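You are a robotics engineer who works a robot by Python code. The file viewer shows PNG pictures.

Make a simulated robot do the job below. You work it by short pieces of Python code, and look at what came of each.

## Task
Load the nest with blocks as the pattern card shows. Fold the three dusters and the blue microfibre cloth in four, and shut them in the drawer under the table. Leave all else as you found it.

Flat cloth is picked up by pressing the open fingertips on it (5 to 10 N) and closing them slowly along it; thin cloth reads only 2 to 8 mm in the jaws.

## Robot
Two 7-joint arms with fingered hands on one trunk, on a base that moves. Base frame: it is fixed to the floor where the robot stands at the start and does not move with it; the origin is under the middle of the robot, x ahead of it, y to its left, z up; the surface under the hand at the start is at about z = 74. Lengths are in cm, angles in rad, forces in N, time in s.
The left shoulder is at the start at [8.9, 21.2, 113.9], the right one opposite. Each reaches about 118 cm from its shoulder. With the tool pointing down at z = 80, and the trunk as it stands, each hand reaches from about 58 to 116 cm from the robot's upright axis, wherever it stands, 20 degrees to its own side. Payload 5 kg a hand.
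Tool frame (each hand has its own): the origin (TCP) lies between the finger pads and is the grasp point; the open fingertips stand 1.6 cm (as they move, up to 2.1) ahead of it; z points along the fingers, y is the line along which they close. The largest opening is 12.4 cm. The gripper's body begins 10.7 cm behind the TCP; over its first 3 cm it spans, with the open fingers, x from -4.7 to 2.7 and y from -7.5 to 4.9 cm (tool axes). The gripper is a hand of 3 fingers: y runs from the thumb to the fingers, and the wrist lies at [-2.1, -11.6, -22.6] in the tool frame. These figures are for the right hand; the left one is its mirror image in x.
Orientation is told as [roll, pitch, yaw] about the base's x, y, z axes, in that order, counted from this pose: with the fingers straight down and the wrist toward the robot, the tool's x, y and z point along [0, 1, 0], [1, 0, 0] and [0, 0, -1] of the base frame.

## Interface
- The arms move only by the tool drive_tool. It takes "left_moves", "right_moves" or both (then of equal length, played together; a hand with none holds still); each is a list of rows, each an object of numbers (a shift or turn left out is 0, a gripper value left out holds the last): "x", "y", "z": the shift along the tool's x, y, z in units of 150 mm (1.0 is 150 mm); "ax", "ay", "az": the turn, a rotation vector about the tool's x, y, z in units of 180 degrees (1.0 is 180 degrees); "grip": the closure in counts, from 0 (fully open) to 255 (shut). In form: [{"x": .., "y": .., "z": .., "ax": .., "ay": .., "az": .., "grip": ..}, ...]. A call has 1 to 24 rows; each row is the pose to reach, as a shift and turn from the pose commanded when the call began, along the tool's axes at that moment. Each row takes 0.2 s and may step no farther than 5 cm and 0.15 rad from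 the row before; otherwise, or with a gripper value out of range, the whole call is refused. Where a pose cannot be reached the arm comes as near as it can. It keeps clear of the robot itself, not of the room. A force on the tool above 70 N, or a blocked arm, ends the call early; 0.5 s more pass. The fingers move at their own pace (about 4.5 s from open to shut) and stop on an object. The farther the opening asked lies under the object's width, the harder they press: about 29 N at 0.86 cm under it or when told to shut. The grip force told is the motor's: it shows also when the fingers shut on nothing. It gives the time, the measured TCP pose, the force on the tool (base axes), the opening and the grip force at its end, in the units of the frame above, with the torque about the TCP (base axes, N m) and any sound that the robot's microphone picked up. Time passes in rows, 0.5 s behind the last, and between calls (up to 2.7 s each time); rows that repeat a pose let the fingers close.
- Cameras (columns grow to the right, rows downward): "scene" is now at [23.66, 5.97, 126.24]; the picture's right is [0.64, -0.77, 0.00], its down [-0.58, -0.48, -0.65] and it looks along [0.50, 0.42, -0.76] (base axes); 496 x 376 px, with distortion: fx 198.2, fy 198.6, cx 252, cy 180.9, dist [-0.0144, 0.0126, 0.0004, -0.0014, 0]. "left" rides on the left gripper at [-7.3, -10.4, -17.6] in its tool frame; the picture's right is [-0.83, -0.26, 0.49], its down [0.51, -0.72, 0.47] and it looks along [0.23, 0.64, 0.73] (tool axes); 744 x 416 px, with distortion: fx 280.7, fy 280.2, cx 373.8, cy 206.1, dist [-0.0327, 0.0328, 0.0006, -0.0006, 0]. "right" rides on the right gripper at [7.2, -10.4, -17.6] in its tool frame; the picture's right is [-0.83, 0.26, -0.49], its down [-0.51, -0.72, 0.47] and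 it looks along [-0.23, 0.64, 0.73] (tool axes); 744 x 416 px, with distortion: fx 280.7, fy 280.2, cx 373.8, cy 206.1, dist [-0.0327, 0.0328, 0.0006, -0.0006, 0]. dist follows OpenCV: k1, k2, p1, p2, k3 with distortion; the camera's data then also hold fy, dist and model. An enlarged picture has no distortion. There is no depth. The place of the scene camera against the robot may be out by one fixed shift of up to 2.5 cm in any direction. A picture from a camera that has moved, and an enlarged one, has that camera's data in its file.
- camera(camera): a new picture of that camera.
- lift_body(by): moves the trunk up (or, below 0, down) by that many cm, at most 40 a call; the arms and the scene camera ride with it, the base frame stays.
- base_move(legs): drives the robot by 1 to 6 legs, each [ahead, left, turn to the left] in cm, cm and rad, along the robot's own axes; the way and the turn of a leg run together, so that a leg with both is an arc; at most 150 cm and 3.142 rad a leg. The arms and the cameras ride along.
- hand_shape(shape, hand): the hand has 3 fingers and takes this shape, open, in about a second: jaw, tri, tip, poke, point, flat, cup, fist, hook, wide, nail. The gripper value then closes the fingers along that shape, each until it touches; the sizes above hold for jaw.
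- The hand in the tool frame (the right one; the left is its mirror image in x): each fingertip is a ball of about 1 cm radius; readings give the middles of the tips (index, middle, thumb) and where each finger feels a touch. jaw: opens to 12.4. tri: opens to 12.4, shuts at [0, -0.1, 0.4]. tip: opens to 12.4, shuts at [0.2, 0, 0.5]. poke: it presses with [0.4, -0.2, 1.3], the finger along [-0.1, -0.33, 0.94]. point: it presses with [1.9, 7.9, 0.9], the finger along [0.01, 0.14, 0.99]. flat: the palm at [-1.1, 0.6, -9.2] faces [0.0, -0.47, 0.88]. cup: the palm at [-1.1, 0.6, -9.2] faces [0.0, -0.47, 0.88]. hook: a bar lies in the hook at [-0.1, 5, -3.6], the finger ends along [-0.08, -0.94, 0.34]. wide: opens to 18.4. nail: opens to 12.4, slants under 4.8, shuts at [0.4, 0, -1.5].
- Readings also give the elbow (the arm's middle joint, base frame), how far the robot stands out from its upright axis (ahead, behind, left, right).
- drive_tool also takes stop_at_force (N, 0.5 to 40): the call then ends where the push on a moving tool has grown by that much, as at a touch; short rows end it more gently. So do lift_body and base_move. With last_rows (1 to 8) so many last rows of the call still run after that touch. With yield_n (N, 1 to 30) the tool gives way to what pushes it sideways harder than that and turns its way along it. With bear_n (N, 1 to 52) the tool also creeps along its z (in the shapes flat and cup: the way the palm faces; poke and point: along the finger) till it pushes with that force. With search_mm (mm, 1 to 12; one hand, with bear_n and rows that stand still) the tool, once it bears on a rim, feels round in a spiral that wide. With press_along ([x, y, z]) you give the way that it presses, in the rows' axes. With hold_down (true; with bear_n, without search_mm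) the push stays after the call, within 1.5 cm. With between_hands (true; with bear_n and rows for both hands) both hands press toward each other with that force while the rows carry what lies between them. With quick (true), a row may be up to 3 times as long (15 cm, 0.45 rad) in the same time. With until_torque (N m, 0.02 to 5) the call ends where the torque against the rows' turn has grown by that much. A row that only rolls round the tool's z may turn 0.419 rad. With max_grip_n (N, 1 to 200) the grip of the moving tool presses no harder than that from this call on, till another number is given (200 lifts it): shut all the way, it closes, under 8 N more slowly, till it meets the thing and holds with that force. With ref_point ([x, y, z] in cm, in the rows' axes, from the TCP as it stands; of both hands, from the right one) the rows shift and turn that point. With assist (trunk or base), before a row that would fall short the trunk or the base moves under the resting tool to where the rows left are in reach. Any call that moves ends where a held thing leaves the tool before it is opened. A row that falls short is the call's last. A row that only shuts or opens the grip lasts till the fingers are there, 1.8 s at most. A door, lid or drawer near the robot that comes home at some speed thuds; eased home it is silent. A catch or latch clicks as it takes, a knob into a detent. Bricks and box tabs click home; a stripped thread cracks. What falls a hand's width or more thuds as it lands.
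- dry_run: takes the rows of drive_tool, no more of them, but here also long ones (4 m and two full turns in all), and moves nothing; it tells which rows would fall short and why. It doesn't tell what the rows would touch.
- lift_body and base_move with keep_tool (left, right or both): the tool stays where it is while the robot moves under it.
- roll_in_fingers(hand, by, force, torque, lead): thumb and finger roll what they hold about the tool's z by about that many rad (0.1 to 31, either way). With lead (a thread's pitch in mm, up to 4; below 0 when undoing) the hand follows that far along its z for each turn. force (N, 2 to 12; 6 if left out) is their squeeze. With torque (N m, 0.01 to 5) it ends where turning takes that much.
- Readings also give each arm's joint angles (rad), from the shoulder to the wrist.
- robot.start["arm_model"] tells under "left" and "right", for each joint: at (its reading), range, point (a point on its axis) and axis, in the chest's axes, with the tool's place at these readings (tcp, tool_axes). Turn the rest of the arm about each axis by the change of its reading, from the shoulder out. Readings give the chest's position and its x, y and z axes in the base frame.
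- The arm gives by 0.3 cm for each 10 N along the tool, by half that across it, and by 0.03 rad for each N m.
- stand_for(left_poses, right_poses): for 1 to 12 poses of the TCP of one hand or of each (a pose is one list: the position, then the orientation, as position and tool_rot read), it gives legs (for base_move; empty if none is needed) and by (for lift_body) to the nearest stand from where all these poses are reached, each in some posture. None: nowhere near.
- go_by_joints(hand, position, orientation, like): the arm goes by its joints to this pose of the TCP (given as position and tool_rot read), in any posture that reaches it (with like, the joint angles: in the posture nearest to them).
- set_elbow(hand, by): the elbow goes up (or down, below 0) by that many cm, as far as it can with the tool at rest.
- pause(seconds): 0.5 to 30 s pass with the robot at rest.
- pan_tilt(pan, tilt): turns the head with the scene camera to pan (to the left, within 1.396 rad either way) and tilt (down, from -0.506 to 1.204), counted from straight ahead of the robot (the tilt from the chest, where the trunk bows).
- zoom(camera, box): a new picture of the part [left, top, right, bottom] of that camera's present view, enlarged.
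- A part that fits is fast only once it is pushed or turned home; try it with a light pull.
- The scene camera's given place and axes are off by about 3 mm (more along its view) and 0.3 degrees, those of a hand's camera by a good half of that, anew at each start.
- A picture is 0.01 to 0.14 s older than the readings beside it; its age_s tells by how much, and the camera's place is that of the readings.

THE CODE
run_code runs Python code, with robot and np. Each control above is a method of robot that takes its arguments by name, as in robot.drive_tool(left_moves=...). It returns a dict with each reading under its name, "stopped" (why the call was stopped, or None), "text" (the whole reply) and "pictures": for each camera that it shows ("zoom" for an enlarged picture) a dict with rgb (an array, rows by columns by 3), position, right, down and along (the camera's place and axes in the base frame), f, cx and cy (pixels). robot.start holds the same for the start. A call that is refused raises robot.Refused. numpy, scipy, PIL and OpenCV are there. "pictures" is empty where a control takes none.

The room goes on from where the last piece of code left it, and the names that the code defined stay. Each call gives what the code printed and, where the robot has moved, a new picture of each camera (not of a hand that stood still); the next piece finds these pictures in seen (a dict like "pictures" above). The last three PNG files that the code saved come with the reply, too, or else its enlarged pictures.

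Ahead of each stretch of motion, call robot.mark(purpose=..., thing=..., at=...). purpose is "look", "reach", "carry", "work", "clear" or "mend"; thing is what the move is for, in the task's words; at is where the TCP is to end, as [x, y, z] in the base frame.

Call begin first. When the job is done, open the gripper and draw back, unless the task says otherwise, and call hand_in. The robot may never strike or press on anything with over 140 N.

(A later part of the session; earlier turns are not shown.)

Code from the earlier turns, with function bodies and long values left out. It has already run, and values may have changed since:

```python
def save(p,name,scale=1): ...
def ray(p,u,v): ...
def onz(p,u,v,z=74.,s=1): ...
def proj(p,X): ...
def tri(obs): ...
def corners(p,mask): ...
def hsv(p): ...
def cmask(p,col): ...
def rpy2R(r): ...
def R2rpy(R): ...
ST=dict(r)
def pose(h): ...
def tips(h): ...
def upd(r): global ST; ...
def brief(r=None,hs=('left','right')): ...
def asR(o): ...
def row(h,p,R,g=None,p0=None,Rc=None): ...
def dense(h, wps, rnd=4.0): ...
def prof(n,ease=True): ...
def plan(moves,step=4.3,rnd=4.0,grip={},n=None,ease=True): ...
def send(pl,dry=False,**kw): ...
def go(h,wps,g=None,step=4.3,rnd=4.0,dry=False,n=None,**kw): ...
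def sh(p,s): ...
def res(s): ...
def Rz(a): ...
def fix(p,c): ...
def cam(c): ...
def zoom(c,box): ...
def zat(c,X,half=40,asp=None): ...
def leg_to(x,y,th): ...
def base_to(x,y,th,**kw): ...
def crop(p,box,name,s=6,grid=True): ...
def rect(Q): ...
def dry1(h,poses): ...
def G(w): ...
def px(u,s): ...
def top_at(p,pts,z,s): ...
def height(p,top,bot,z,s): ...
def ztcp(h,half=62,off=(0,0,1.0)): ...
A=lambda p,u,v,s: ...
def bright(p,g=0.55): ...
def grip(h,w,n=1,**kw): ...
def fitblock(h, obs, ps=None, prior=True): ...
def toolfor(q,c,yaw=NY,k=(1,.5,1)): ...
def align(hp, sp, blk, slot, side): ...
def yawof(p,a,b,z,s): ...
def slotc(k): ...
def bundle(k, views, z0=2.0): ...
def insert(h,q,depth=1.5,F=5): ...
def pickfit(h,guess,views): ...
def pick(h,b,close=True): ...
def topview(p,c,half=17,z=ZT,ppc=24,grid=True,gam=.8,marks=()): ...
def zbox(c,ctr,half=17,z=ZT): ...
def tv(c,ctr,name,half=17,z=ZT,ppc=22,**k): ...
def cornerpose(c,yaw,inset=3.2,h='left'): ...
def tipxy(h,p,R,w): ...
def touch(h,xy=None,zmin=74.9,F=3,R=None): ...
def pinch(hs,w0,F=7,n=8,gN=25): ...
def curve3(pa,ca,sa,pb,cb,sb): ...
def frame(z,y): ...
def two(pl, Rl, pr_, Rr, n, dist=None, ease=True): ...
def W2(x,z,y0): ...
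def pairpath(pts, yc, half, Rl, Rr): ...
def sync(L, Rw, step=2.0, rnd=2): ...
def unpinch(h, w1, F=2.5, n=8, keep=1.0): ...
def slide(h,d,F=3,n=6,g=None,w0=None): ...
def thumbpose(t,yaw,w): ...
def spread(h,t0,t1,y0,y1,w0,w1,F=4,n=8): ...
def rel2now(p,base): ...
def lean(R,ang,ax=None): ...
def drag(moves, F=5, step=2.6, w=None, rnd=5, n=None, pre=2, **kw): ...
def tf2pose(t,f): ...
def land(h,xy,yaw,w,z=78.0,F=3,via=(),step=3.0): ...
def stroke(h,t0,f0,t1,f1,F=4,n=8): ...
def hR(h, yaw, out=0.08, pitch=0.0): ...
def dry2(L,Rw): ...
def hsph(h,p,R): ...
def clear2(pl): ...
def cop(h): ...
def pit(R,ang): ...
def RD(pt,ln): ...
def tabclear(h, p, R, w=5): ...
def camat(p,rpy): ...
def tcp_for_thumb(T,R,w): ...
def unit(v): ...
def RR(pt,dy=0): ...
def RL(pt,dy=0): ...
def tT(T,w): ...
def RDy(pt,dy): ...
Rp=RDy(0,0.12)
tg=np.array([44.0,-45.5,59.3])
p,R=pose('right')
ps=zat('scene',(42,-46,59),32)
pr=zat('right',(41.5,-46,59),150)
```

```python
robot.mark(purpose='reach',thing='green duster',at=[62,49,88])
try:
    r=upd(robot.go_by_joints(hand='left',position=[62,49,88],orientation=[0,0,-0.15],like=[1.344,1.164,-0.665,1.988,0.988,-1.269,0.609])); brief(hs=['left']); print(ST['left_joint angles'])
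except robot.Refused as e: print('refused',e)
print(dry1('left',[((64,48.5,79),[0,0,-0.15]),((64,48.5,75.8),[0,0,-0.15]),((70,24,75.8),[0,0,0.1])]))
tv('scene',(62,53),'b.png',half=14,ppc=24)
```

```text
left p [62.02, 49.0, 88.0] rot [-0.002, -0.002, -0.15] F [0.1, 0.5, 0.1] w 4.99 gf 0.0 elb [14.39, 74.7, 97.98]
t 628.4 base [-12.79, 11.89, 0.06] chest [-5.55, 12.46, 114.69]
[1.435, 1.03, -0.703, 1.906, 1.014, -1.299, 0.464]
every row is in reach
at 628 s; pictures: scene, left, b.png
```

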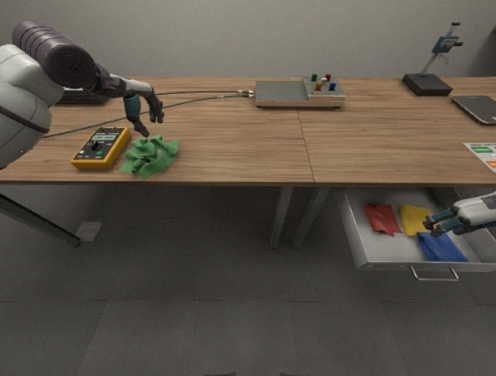

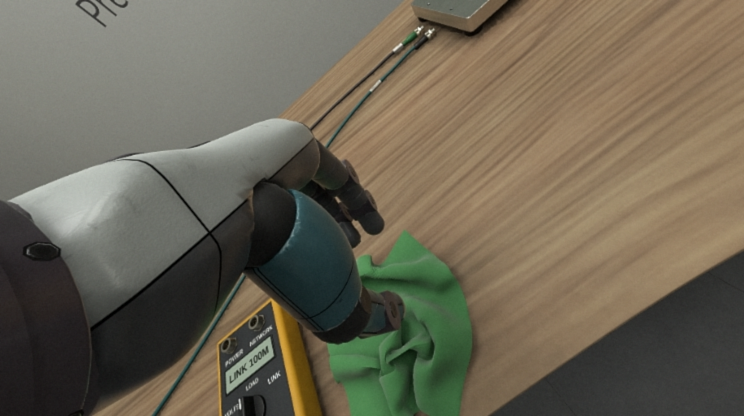

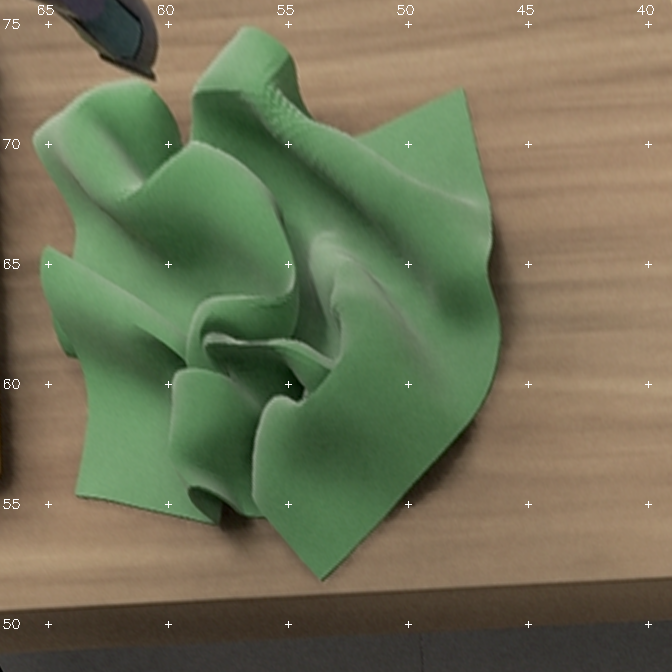

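```python
Rl=rpy2R([0,-0.012,-0.12])
pl=plan({'left':[((63,49.6,83),Rl),((63.35,49.75,78.4),Rl)],'right':[((42,-38,78),RD(0,0)),((46,-24,87),[0,0,0.9]),((56,-8,88),[0,0,0.25])]},4.3,4,grip={'left':G(11.5)})
send(pl,dry=True)
robot.mark(purpose='reach',thing='green duster',at=[63.35,49.75,75.8])
r=send(pl)
T0={h:(np.array(ST[h+'_wrist_force']),np.array(ST[h+'_torque'])) for h in('left','right')}
r=touch('left',F=3)
r=upd(robot.drive_tool(left_moves=[dict()]*3,bear_n=5)); brief(); print(tips('left'),cop('left'))
tv('scene',(62,53),'b.png',half=14,ppc=24)
save(zat('left',(63,50,75),150),'a.png',1.2)
```

```text
every row is in reach
left fingertips at the last pose, as now bent (base frame): [[66.7, 48.5, 77.9], [67.0, 50.9, 77.9], [59.8, 50.2, 78.1]]
right fingertips at the last pose, as now bent (base frame): [[59.4, -6.4, 87.6], [60.0, -8.8, 87.6], [52.6, -9.0, 87.8]]
left p [63.27, 49.71, 75.55] rot [0.0, -0.014, -0.126] F [-0.4, -0.6, 4.9] w 11.39 gf 0.0 elb [12.59, 73.59, 93.7]
right p [56.05, -8.1, 88.16] rot [0.003, 0.002, 0.248] F [0.8, 0.2, -0.4] w 5.3 gf 0.0 elb [20.81, -48.8, 101.99]
  > left_mean force: [-0.43, -0.23, 3.93]
  > right_mean force: [0.83, 0.23, -0.38]
  > left joints allow a turn about the tool's z of: [3.316, -1.396]
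t 635.4 base [-12.79, 11.89, 0.06] chest [-5.59, 12.43, 114.63]
[[69.781 48.059 75.113]
 [70.151 50.441 75.234]
 [56.566 50.62  75.125]] (array([5.6, 0.8]), np.float64(4.8))
at 635 s; pictures: scene, right, left, b.png, a.png
```

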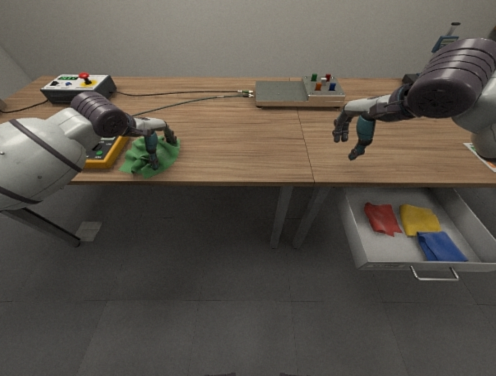

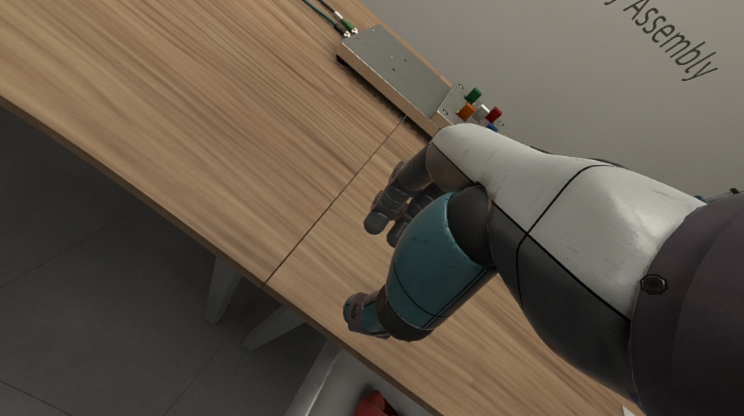

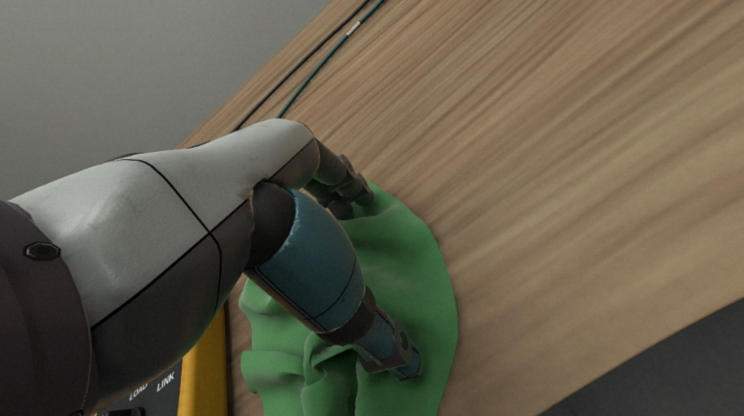

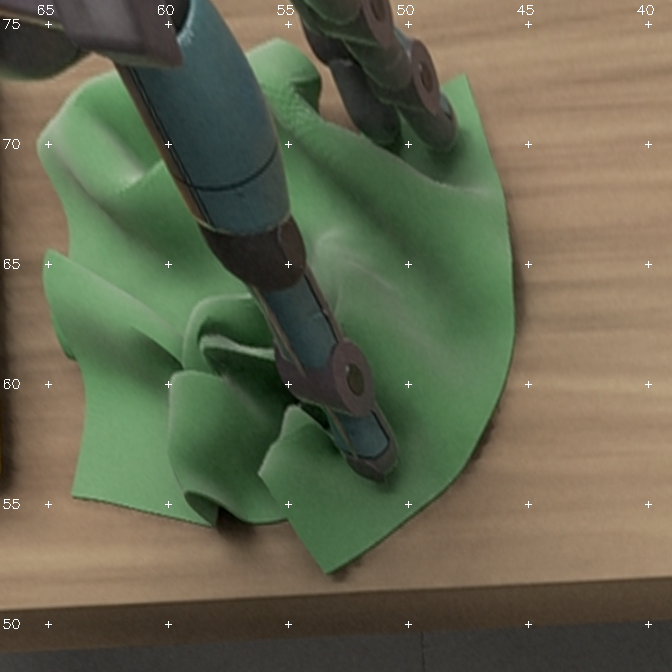

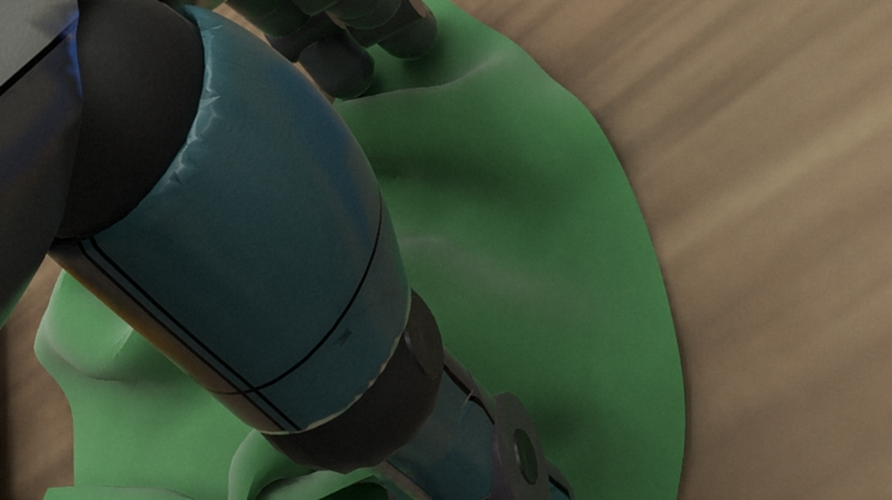

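```python
brief()
```

```text
left p [63.27, 49.71, 75.55] rot [0.0, -0.014, -0.126] F [-0.4, -0.6, 4.9] w 11.39 gf 0.0 elb [12.59, 73.59, 93.7]
right p [56.05, -8.1, 88.16] rot [0.003, 0.002, 0.248] F [0.8, 0.2, -0.4] w 5.3 gf 0.0 elb [20.81, -48.8, 101.99]
  > left_mean force: [-0.43, -0.23, 3.93]
  > right_mean force: [0.83, 0.23, -0.38]
  > left joints allow a turn about the tool's z of: [3.316, -1.396]
t 635.4 base [-12.79, 11.89, 0.06] chest [-5.59, 12.43, 114.63]
at 635 s; pictures: none, as the robot has not moved
```

```python
p=cam('scene'); save(p,'a.png',2)
tv('scene',(63,42),'b.png',half=32,ppc=14)
p=cam('left'); save(p,'c.png',1.4)
print(tips('left'))
```

```text
[[69.781 48.059 75.113]
 [70.151 50.441 75.234]
 [56.566 50.62  75.125]]
at 635 s; pictures: a.png, b.png, c.png
```

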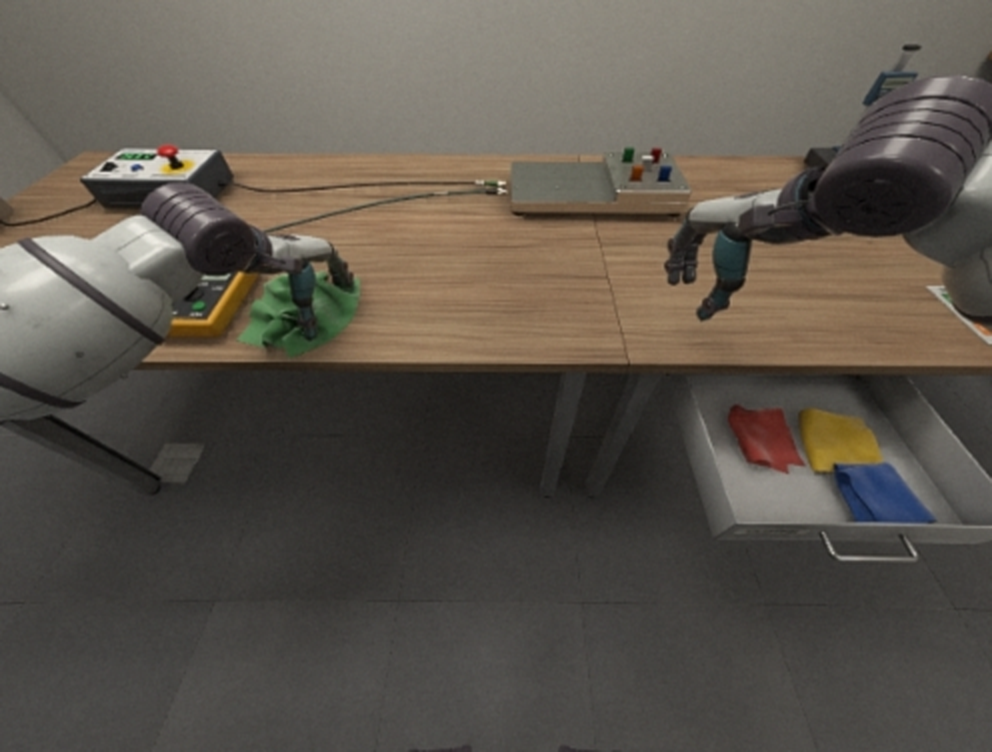

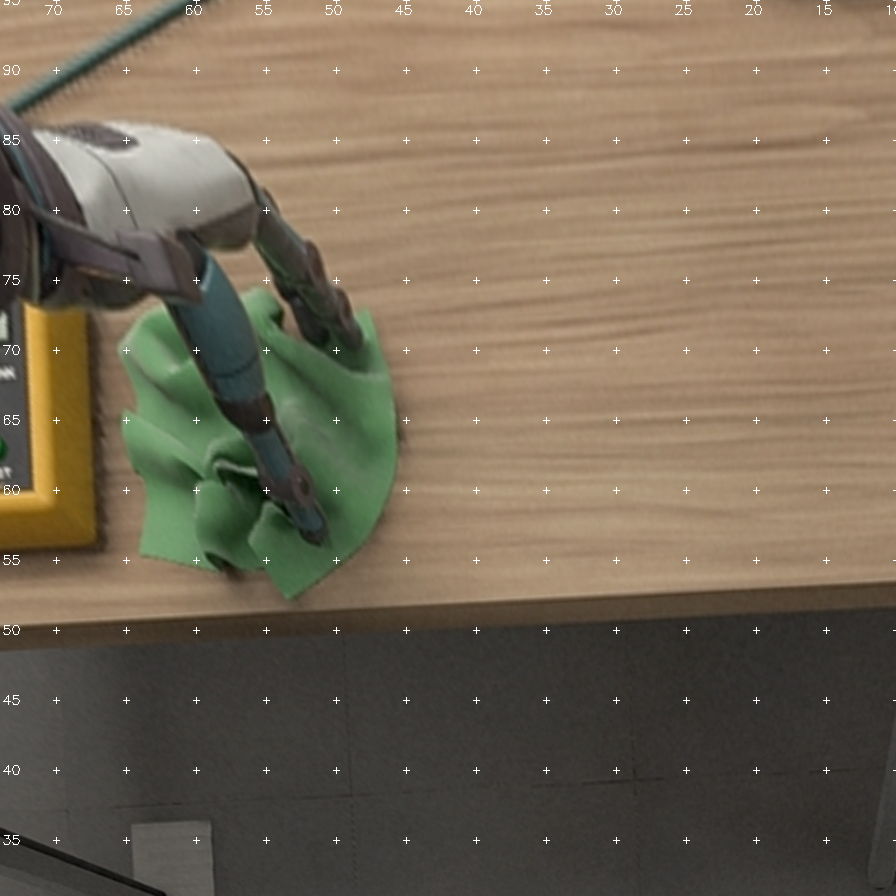

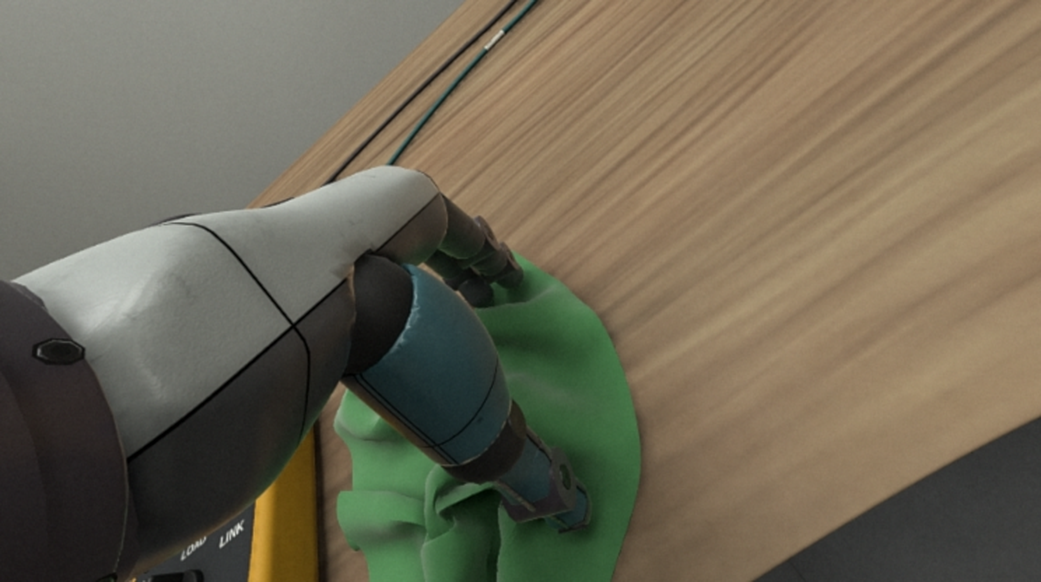

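```python
robot.mark(purpose='work',thing='green duster',at=[68,22,75.6])
p,R=pose('left')
R1=Rz(-0.126)@rpy2R([0,-0.032,0])
r=upd(robot.drive_tool(left_moves=[row('left',p,R1,None)]*3,bear_n=5))
print(cop('left')); print(tips('left'))
c,f=cop('left')
if abs(c[0])<4.5:
    r=drag({'left':[((65.5,38),-0.02),((68,22),0.12)]},F=5,step=2.2)
brief(hs=['left']); print(cop('left'))
tv('scene',(65,35),'b.png',half=26,ppc=17)
p=cam('left'); save(p,'c.png',1.4)
```

```text
(array([-3.6,  0.7]), np.float64(5.6))
[[69.783 48.149 75.094]
 [70.139 50.533 75.223]
 [56.553 50.63  75.042]]
left p [68.08, 22.08, 75.71] rot [0.003, -0.019, 0.115] F [-0.1, 1.4, 4.5] w 11.15 gf 0.0 elb [27.51, 54.11, 84.79]
  > left joints allow a turn about the tool's z of: [3.84, -1.92]
t 640.4 base [-12.79, 11.89, 0.06] chest [-5.56, 12.44, 114.63]
(array([-6.1, -0.2]), np.float64(4.4))
at 640 s; pictures: scene, left, b.png, c.png
```

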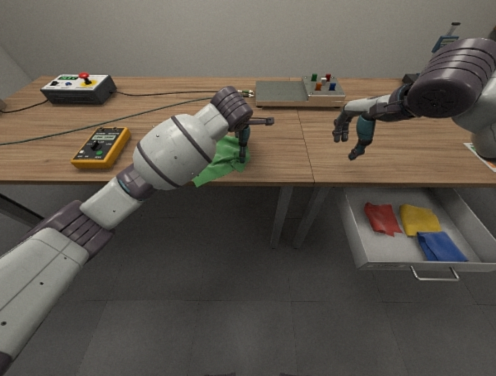

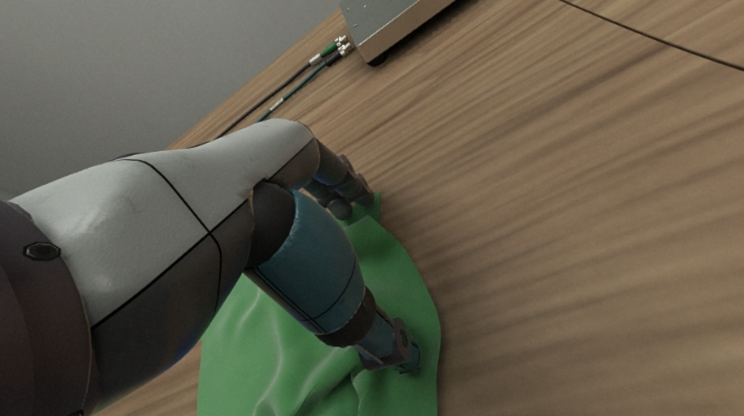

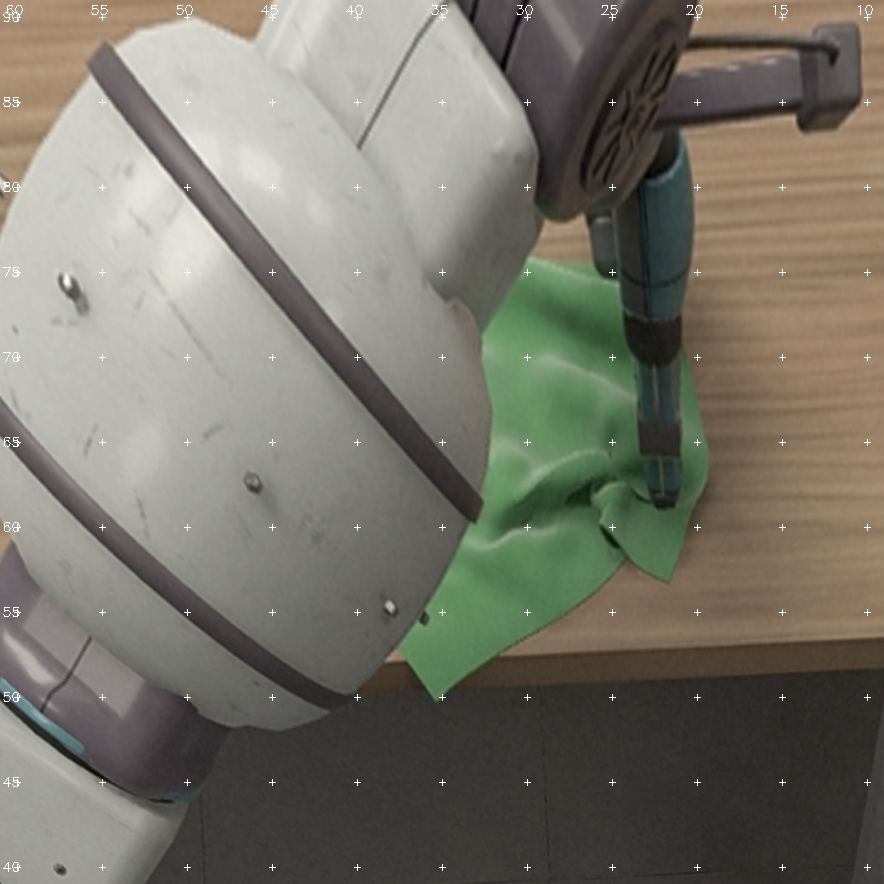

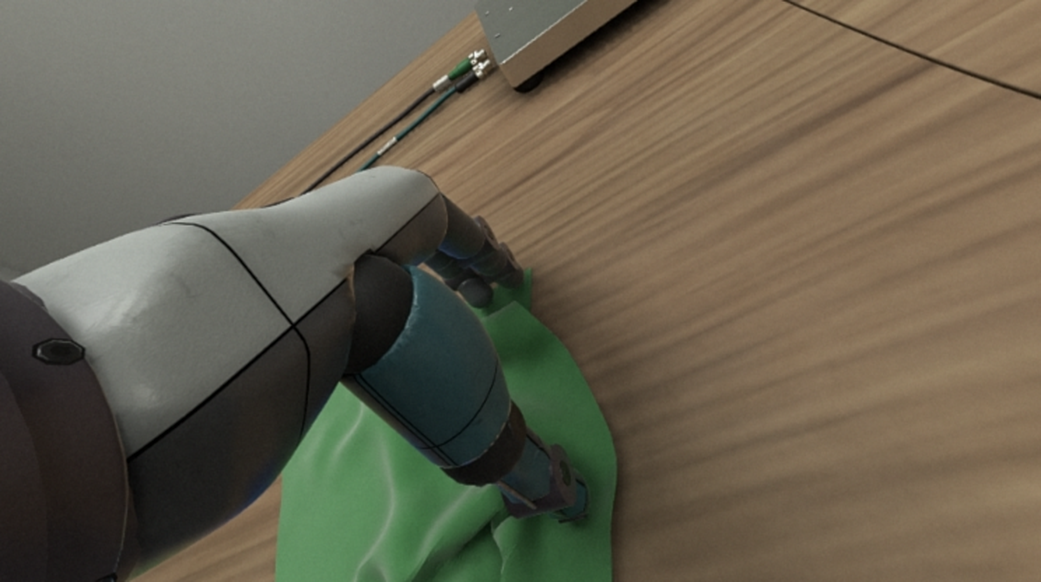

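```python
p=cam('right'); save(p,'a.png',1.4)
p=zat('scene',[60,26,74.5],22); save(p,'b.png',1.3)
tv('left',(67,30),'c.png',half=18,ppc=24)
print(ST['left_joint'] if 'left_joint' in ST else [k for k in ST if 'joint' in k])
```

```text
['left_joint angles', 'right_joint angles', "right joints allow a turn about the tool's z of", "left joints allow a turn about the tool's z of"]
at 640 s; pictures: a.png, b.png, c.png
```

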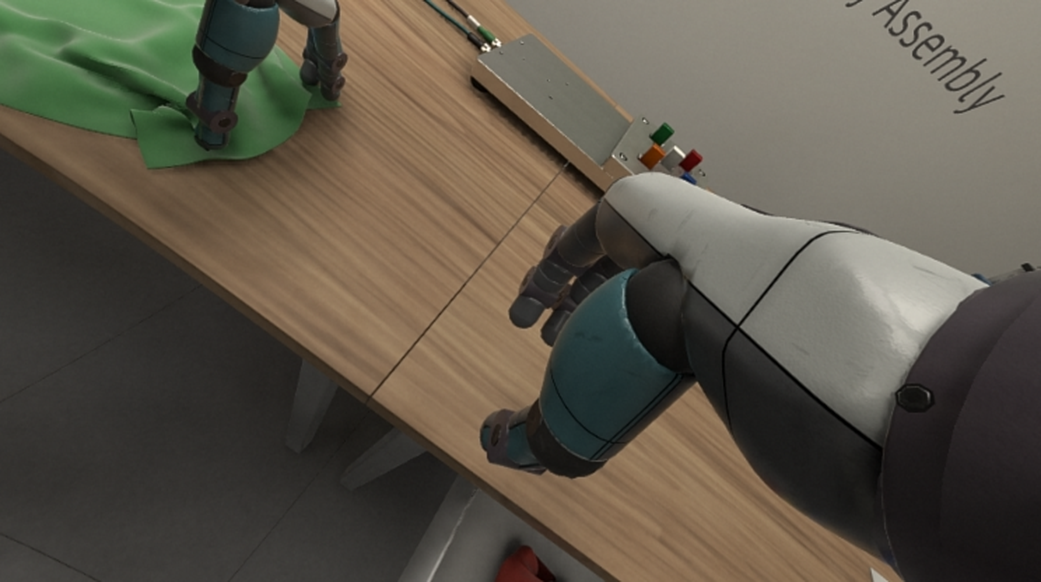

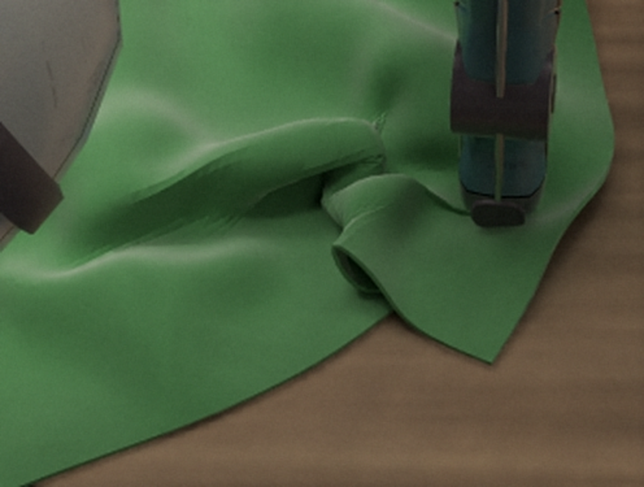

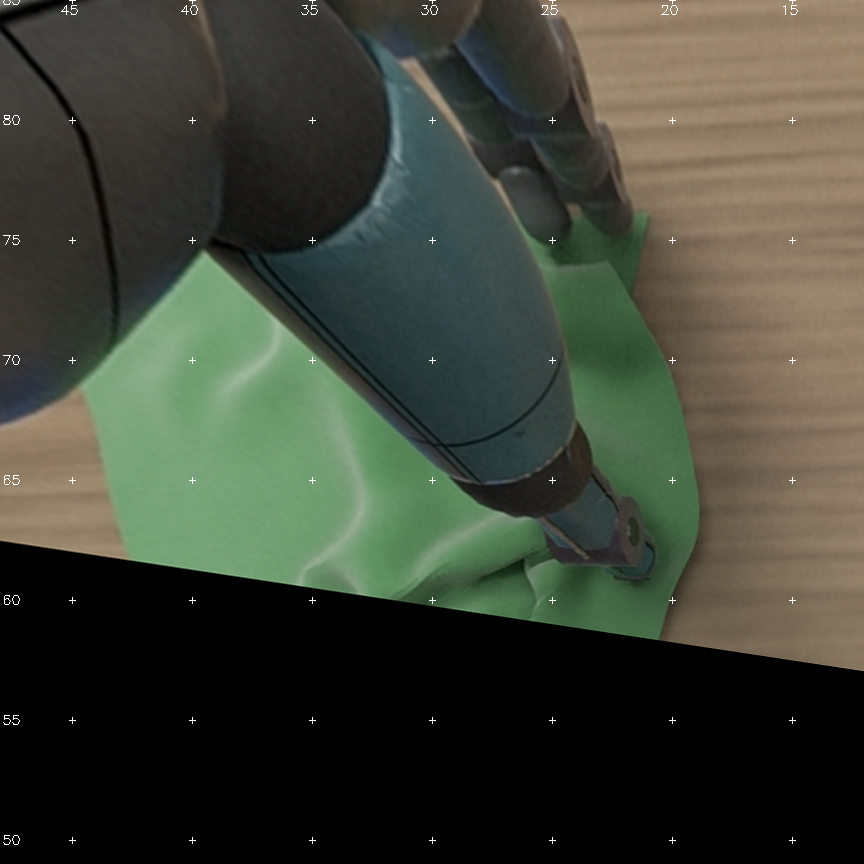

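```python
Rr=Rz(0.2)@rpy2R([0,-0.22,0]); Rl=hR('left',0.0,0.08,-0.03)
pr=tcp_for_thumb([58.4,22.2,78.0],Rr,7)
L=[([67.5,23.5,80.0],Rz(0.1)@rpy2R([0,-0.02,0])),([65,38,82],Rl),([63,47,81.5],Rl)]
Rw=[([56.5,-6,87.5],[0,0,0.25]),([60,9,83.5],Rz(0.22)@rpy2R([0,-0.15,0])),(pr,Rr)]
pl=sync(L,Rw,step=3.6,rnd=3)
pl['right']=[(a,b,G(7)) for a,b,c in pl['right']]
print(len(pl['left']),clear2(pl)); r=send(pl,dry=True); print(pr)
```

```text
12 [14.6 15.  15.6 15.7 15.3 15.1 14.7 13.5 12.3 11.1 10.3  9.9]
every row is in reach
left fingertips at the last pose, as now bent (base frame): [[69.5, 46.0, 81.0], [69.5, 48.5, 80.8], [56.3, 46.8, 80.5]]
right fingertips at the last pose, as now bent (base frame): [[66.1, 24.7, 79.6], [66.6, 22.2, 79.6], [59.2, 22.3, 78.2]]
[62.677 23.067 79.335]
at 640 s; pictures: scene
```

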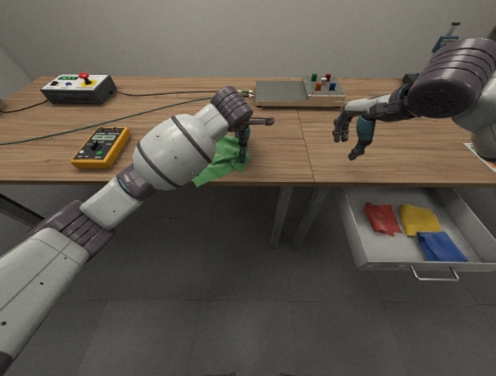

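```python
robot.mark(purpose='reach',thing='green duster',at=[float(x) for x in pr])
r=send(pl); brief(); print(tips('right'))
tv('scene',(65,32),'a.png',half=22,ppc=20)
tv('left',(65,32),'b.png',half=22,ppc=20)
tv('right',(63,27),'c.png',half=16,ppc=26)
```

```text
left p [62.85, 46.96, 81.21] rot [-0.079, -0.04, 0.007] F [0.2, -0.1, 0.2] w 11.43 gf 0.0 elb [13.29, 72.21, 91.51]
right p [62.69, 23.08, 79.35] rot [0.0, -0.22, 0.197] F [0.7, 0.5, -0.4] w 6.75 gf 0.2 elb [35.92, -24.01, 89.5]
  > left joints allow a turn about the tool's z of: [3.491, -2.269]
  > right joints allow a turn about the tool's z of: [0.873, -4.189]
t 643.2 base [-12.79, 11.89, 0.06] chest [-5.53, 12.46, 114.61]
[[66.904 24.839 79.767]
 [67.349 22.389 79.778]
 [58.401 22.234 78.096]]
at 643 s; pictures: scene, right, left, a.png, b.png, c.png
```

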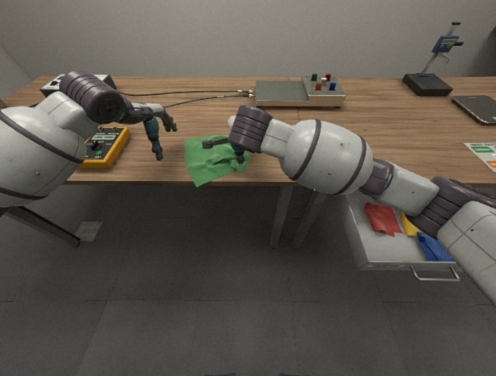

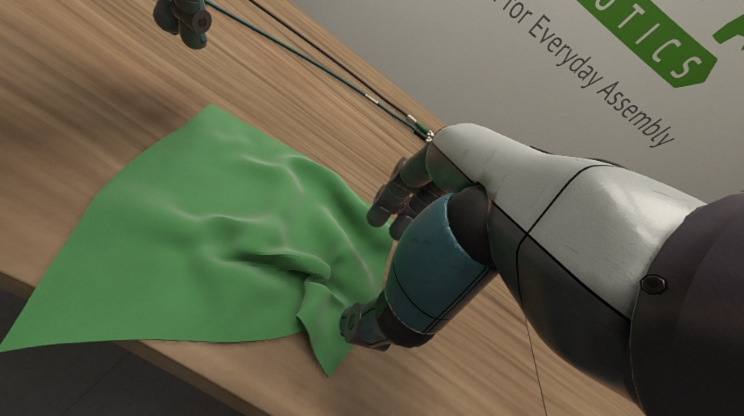

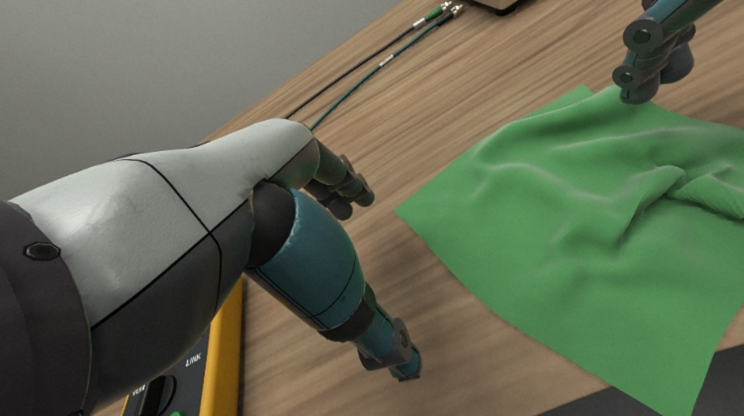

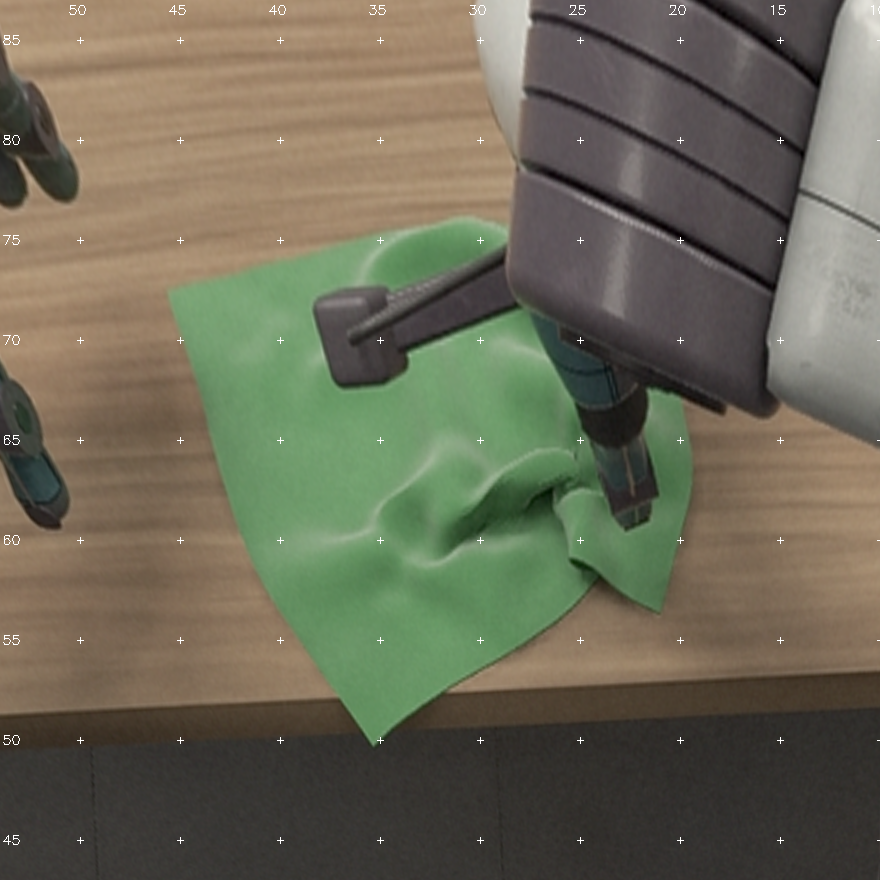

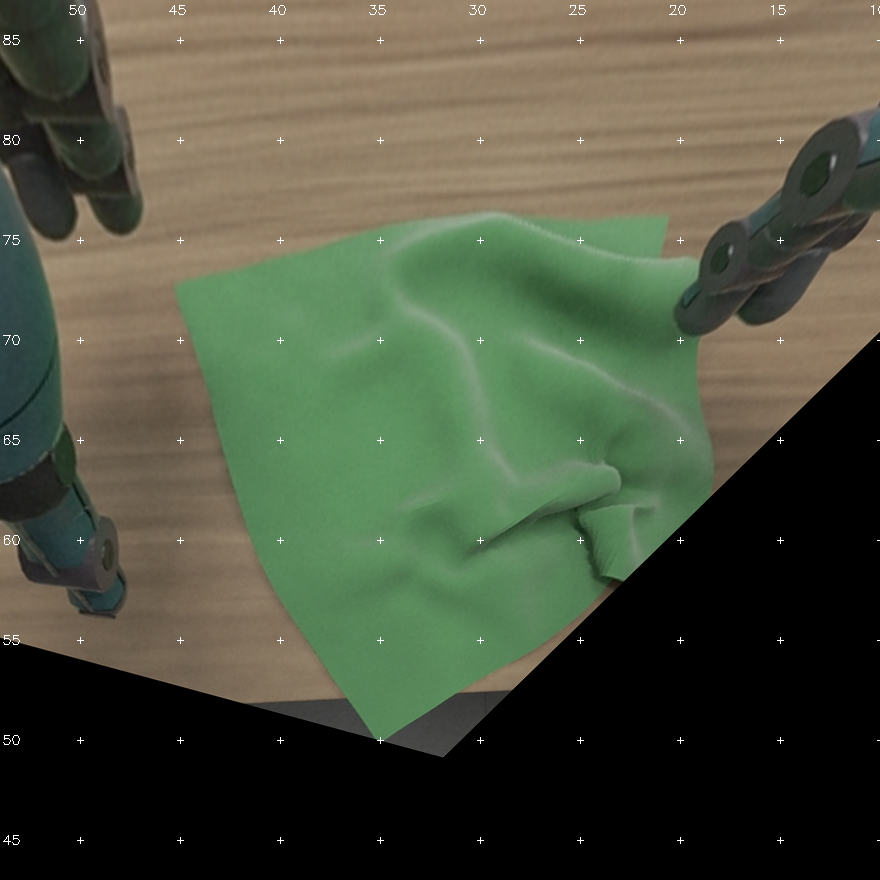

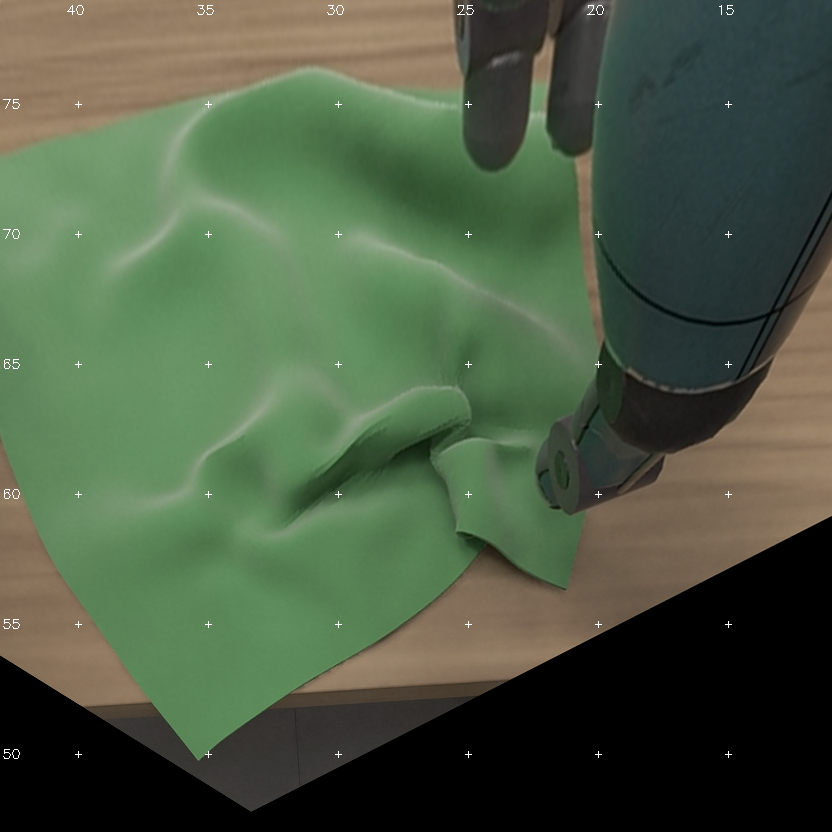

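```python
robot.mark(purpose='work',thing='green duster',at=[58.6,14.5,76.6])
p,R=pose('right'); xy=p[:2]+np.array([0.05,-0.6])
dz=p[2]-tips('right')[2][2]
rows=[(np.r_[xy,z+dz],R,None) for z in [77.0,76.2,75.8,75.45,75.1,74.8,74.5]]
r=send({'right':rows},stop_at_force=3); print(r['stopped'],tips('right')[2])
if r['stopped']:
    p,R=pose('right'); t=tips('right')[2]
    d=np.array([54.4,13.3])-t[:2]
    r=drag({'right':[(p[:2]+d*[0.35,0.55],None),(p[:2]+d,None)]},F=4.5,step=1.5,rnd=2,press_along=[float(x) for x in R.T@np.array([0,0,-1.])])
brief(hs=['right']); print(tips('right'))
tv('left',(63,28),'b.png',half=22,ppc=20)
tv('right',(63,26),'c.png',half=20,ppc=22)
```

```text
stopped in row 6 (right hand): the force on the tool changed by as much as was asked; the commanded pose now lies on the row's line, as far along as the tool got [58.413 21.616 75.486]
right p [58.78, 14.26, 76.75] rot [0.004, -0.22, 0.197] F [1.8, 1.4, 6.1] w 6.94 gf 0.0 elb [30.3, -32.73, 88.29]
  > right_touch: [-, -, [0.38, -5.11, 1.63]]
  > right joints allow a turn about the tool's z of: [0.873, -4.189]
t 647.8 base [-12.79, 11.89, 0.06] chest [-5.57, 12.49, 114.61]
[[62.993 16.021 77.171]
 [63.44  13.571 77.172]
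 [54.446 13.325 75.359]]
at 648 s; pictures: scene, right, b.png, c.png
```

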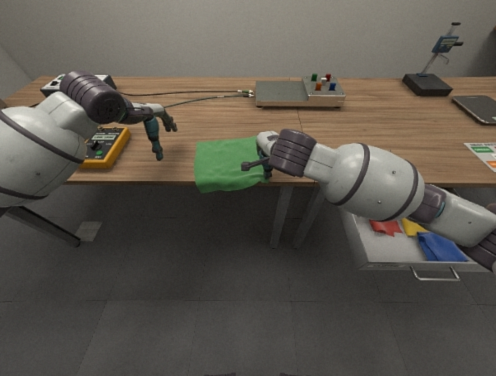

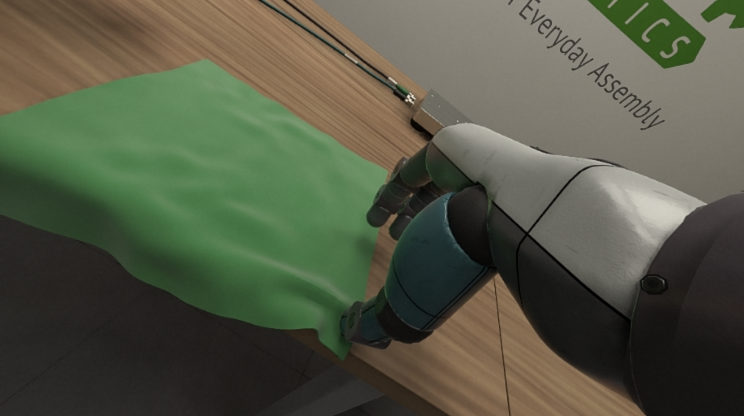

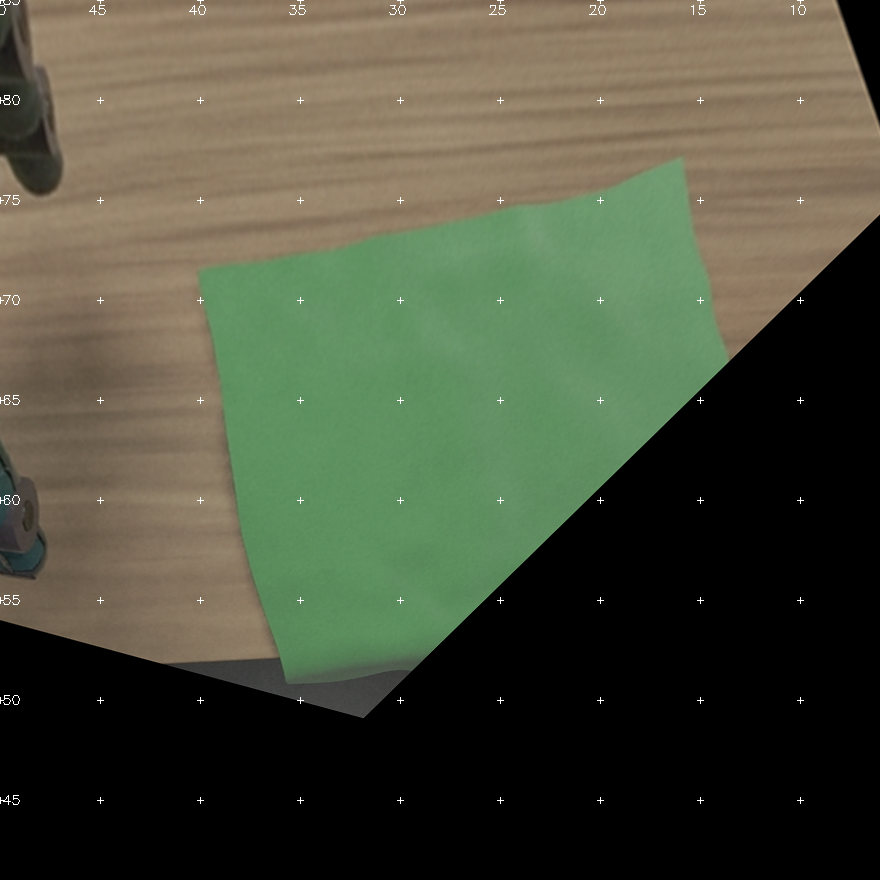

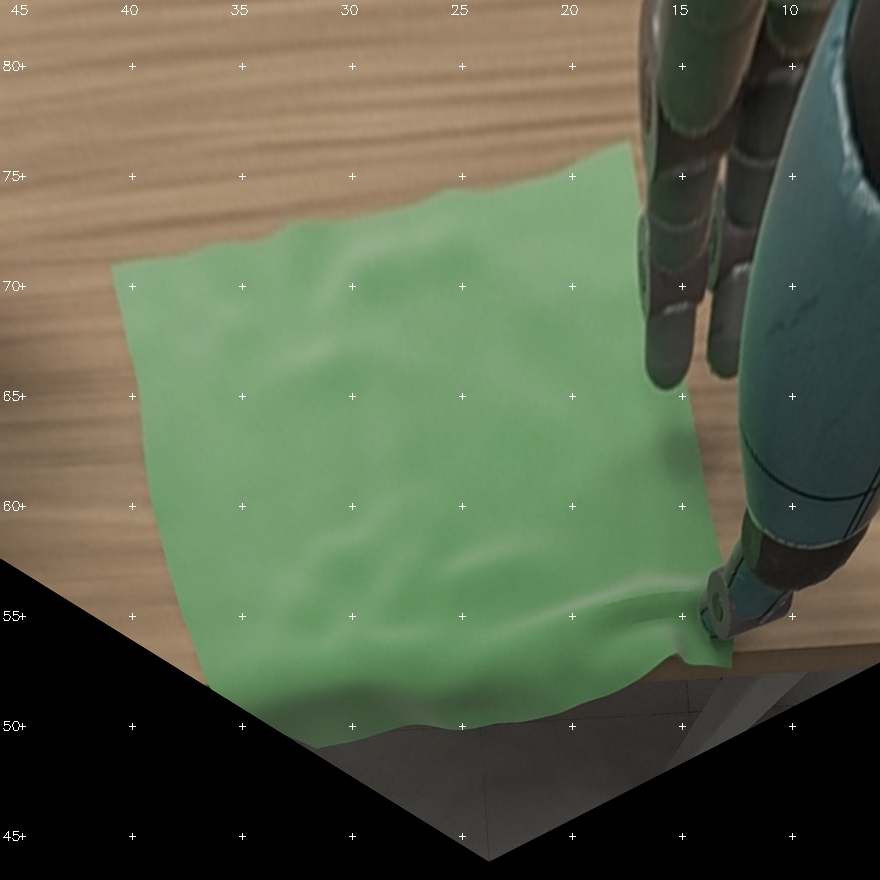

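```python
robot.mark(purpose='work',thing='green duster',at=[59.2,16.5,76.7])
p,R=pose('right'); t=tips('right')[2]; off=p-t
T1=np.array([58.4,15.3])
rows=[(np.r_[t[:2]+[0.2,0.1],76.6]+off,R,None),(np.r_[(t[:2]+T1)/2,77.4]+off,R,None),(np.r_[T1,76.8]+off,R,None)]
r=send({'right':rows})
rows=[(np.r_[T1,z]+off,R,None) for z in [76.0,75.6,75.3,75.0,74.7,74.4]]
r=send({'right':rows},stop_at_force=3); print(r['stopped'],tips('right')[2])
if r['stopped']:
    p,R=pose('right'); t=tips('right')[2]
    d=np.array([54.9,15.6])-t[:2]
    r=drag({'right':[(p[:2]+d,None)]},F=4.5,step=1.0,rnd=1,press_along=[float(x) for x in R.T@np.array([0,0,-1.])])
brief(hs=['right']); print(tips('right'))
tv('left',(63,28),'b.png',half=22,ppc=20)
tv('right',(61,26),'c.png',half=20,ppc=22)
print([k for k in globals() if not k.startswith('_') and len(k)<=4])
```

```text
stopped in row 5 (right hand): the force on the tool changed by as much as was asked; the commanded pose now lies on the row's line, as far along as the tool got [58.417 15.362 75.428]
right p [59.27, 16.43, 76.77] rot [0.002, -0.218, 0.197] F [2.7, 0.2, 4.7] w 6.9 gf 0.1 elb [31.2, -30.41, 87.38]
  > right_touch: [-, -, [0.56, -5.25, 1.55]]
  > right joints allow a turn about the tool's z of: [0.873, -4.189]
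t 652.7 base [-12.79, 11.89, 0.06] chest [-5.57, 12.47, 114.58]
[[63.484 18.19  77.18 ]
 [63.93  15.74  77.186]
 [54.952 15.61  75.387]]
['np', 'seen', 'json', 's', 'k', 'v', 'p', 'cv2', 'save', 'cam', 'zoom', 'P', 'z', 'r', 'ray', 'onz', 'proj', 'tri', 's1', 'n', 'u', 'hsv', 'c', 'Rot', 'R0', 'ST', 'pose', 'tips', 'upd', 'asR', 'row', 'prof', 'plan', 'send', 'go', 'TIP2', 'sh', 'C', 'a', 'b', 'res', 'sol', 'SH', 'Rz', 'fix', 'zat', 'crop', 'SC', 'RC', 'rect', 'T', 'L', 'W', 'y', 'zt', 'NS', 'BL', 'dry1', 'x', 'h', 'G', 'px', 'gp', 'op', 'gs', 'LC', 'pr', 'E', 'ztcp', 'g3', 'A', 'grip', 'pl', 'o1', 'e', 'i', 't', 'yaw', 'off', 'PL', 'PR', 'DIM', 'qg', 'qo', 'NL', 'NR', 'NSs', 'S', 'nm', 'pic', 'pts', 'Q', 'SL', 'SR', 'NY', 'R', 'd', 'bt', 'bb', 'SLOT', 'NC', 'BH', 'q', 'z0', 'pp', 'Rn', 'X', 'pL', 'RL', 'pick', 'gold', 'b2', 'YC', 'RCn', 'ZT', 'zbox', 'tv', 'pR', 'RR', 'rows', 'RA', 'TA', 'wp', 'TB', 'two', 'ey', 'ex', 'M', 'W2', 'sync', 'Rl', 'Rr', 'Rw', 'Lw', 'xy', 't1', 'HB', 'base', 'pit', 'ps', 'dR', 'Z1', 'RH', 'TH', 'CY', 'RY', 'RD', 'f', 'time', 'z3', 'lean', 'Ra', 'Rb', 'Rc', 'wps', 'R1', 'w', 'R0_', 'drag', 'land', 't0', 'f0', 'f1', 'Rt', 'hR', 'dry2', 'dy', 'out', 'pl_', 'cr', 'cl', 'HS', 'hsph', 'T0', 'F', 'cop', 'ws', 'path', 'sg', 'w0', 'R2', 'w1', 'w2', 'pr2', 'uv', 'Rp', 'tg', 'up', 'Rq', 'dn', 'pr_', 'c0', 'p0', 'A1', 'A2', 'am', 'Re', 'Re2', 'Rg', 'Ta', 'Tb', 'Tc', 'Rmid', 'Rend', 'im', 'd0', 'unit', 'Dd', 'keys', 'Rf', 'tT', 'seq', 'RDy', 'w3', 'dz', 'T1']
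at 653 s; pictures: scene, right, b.png, c.png
```

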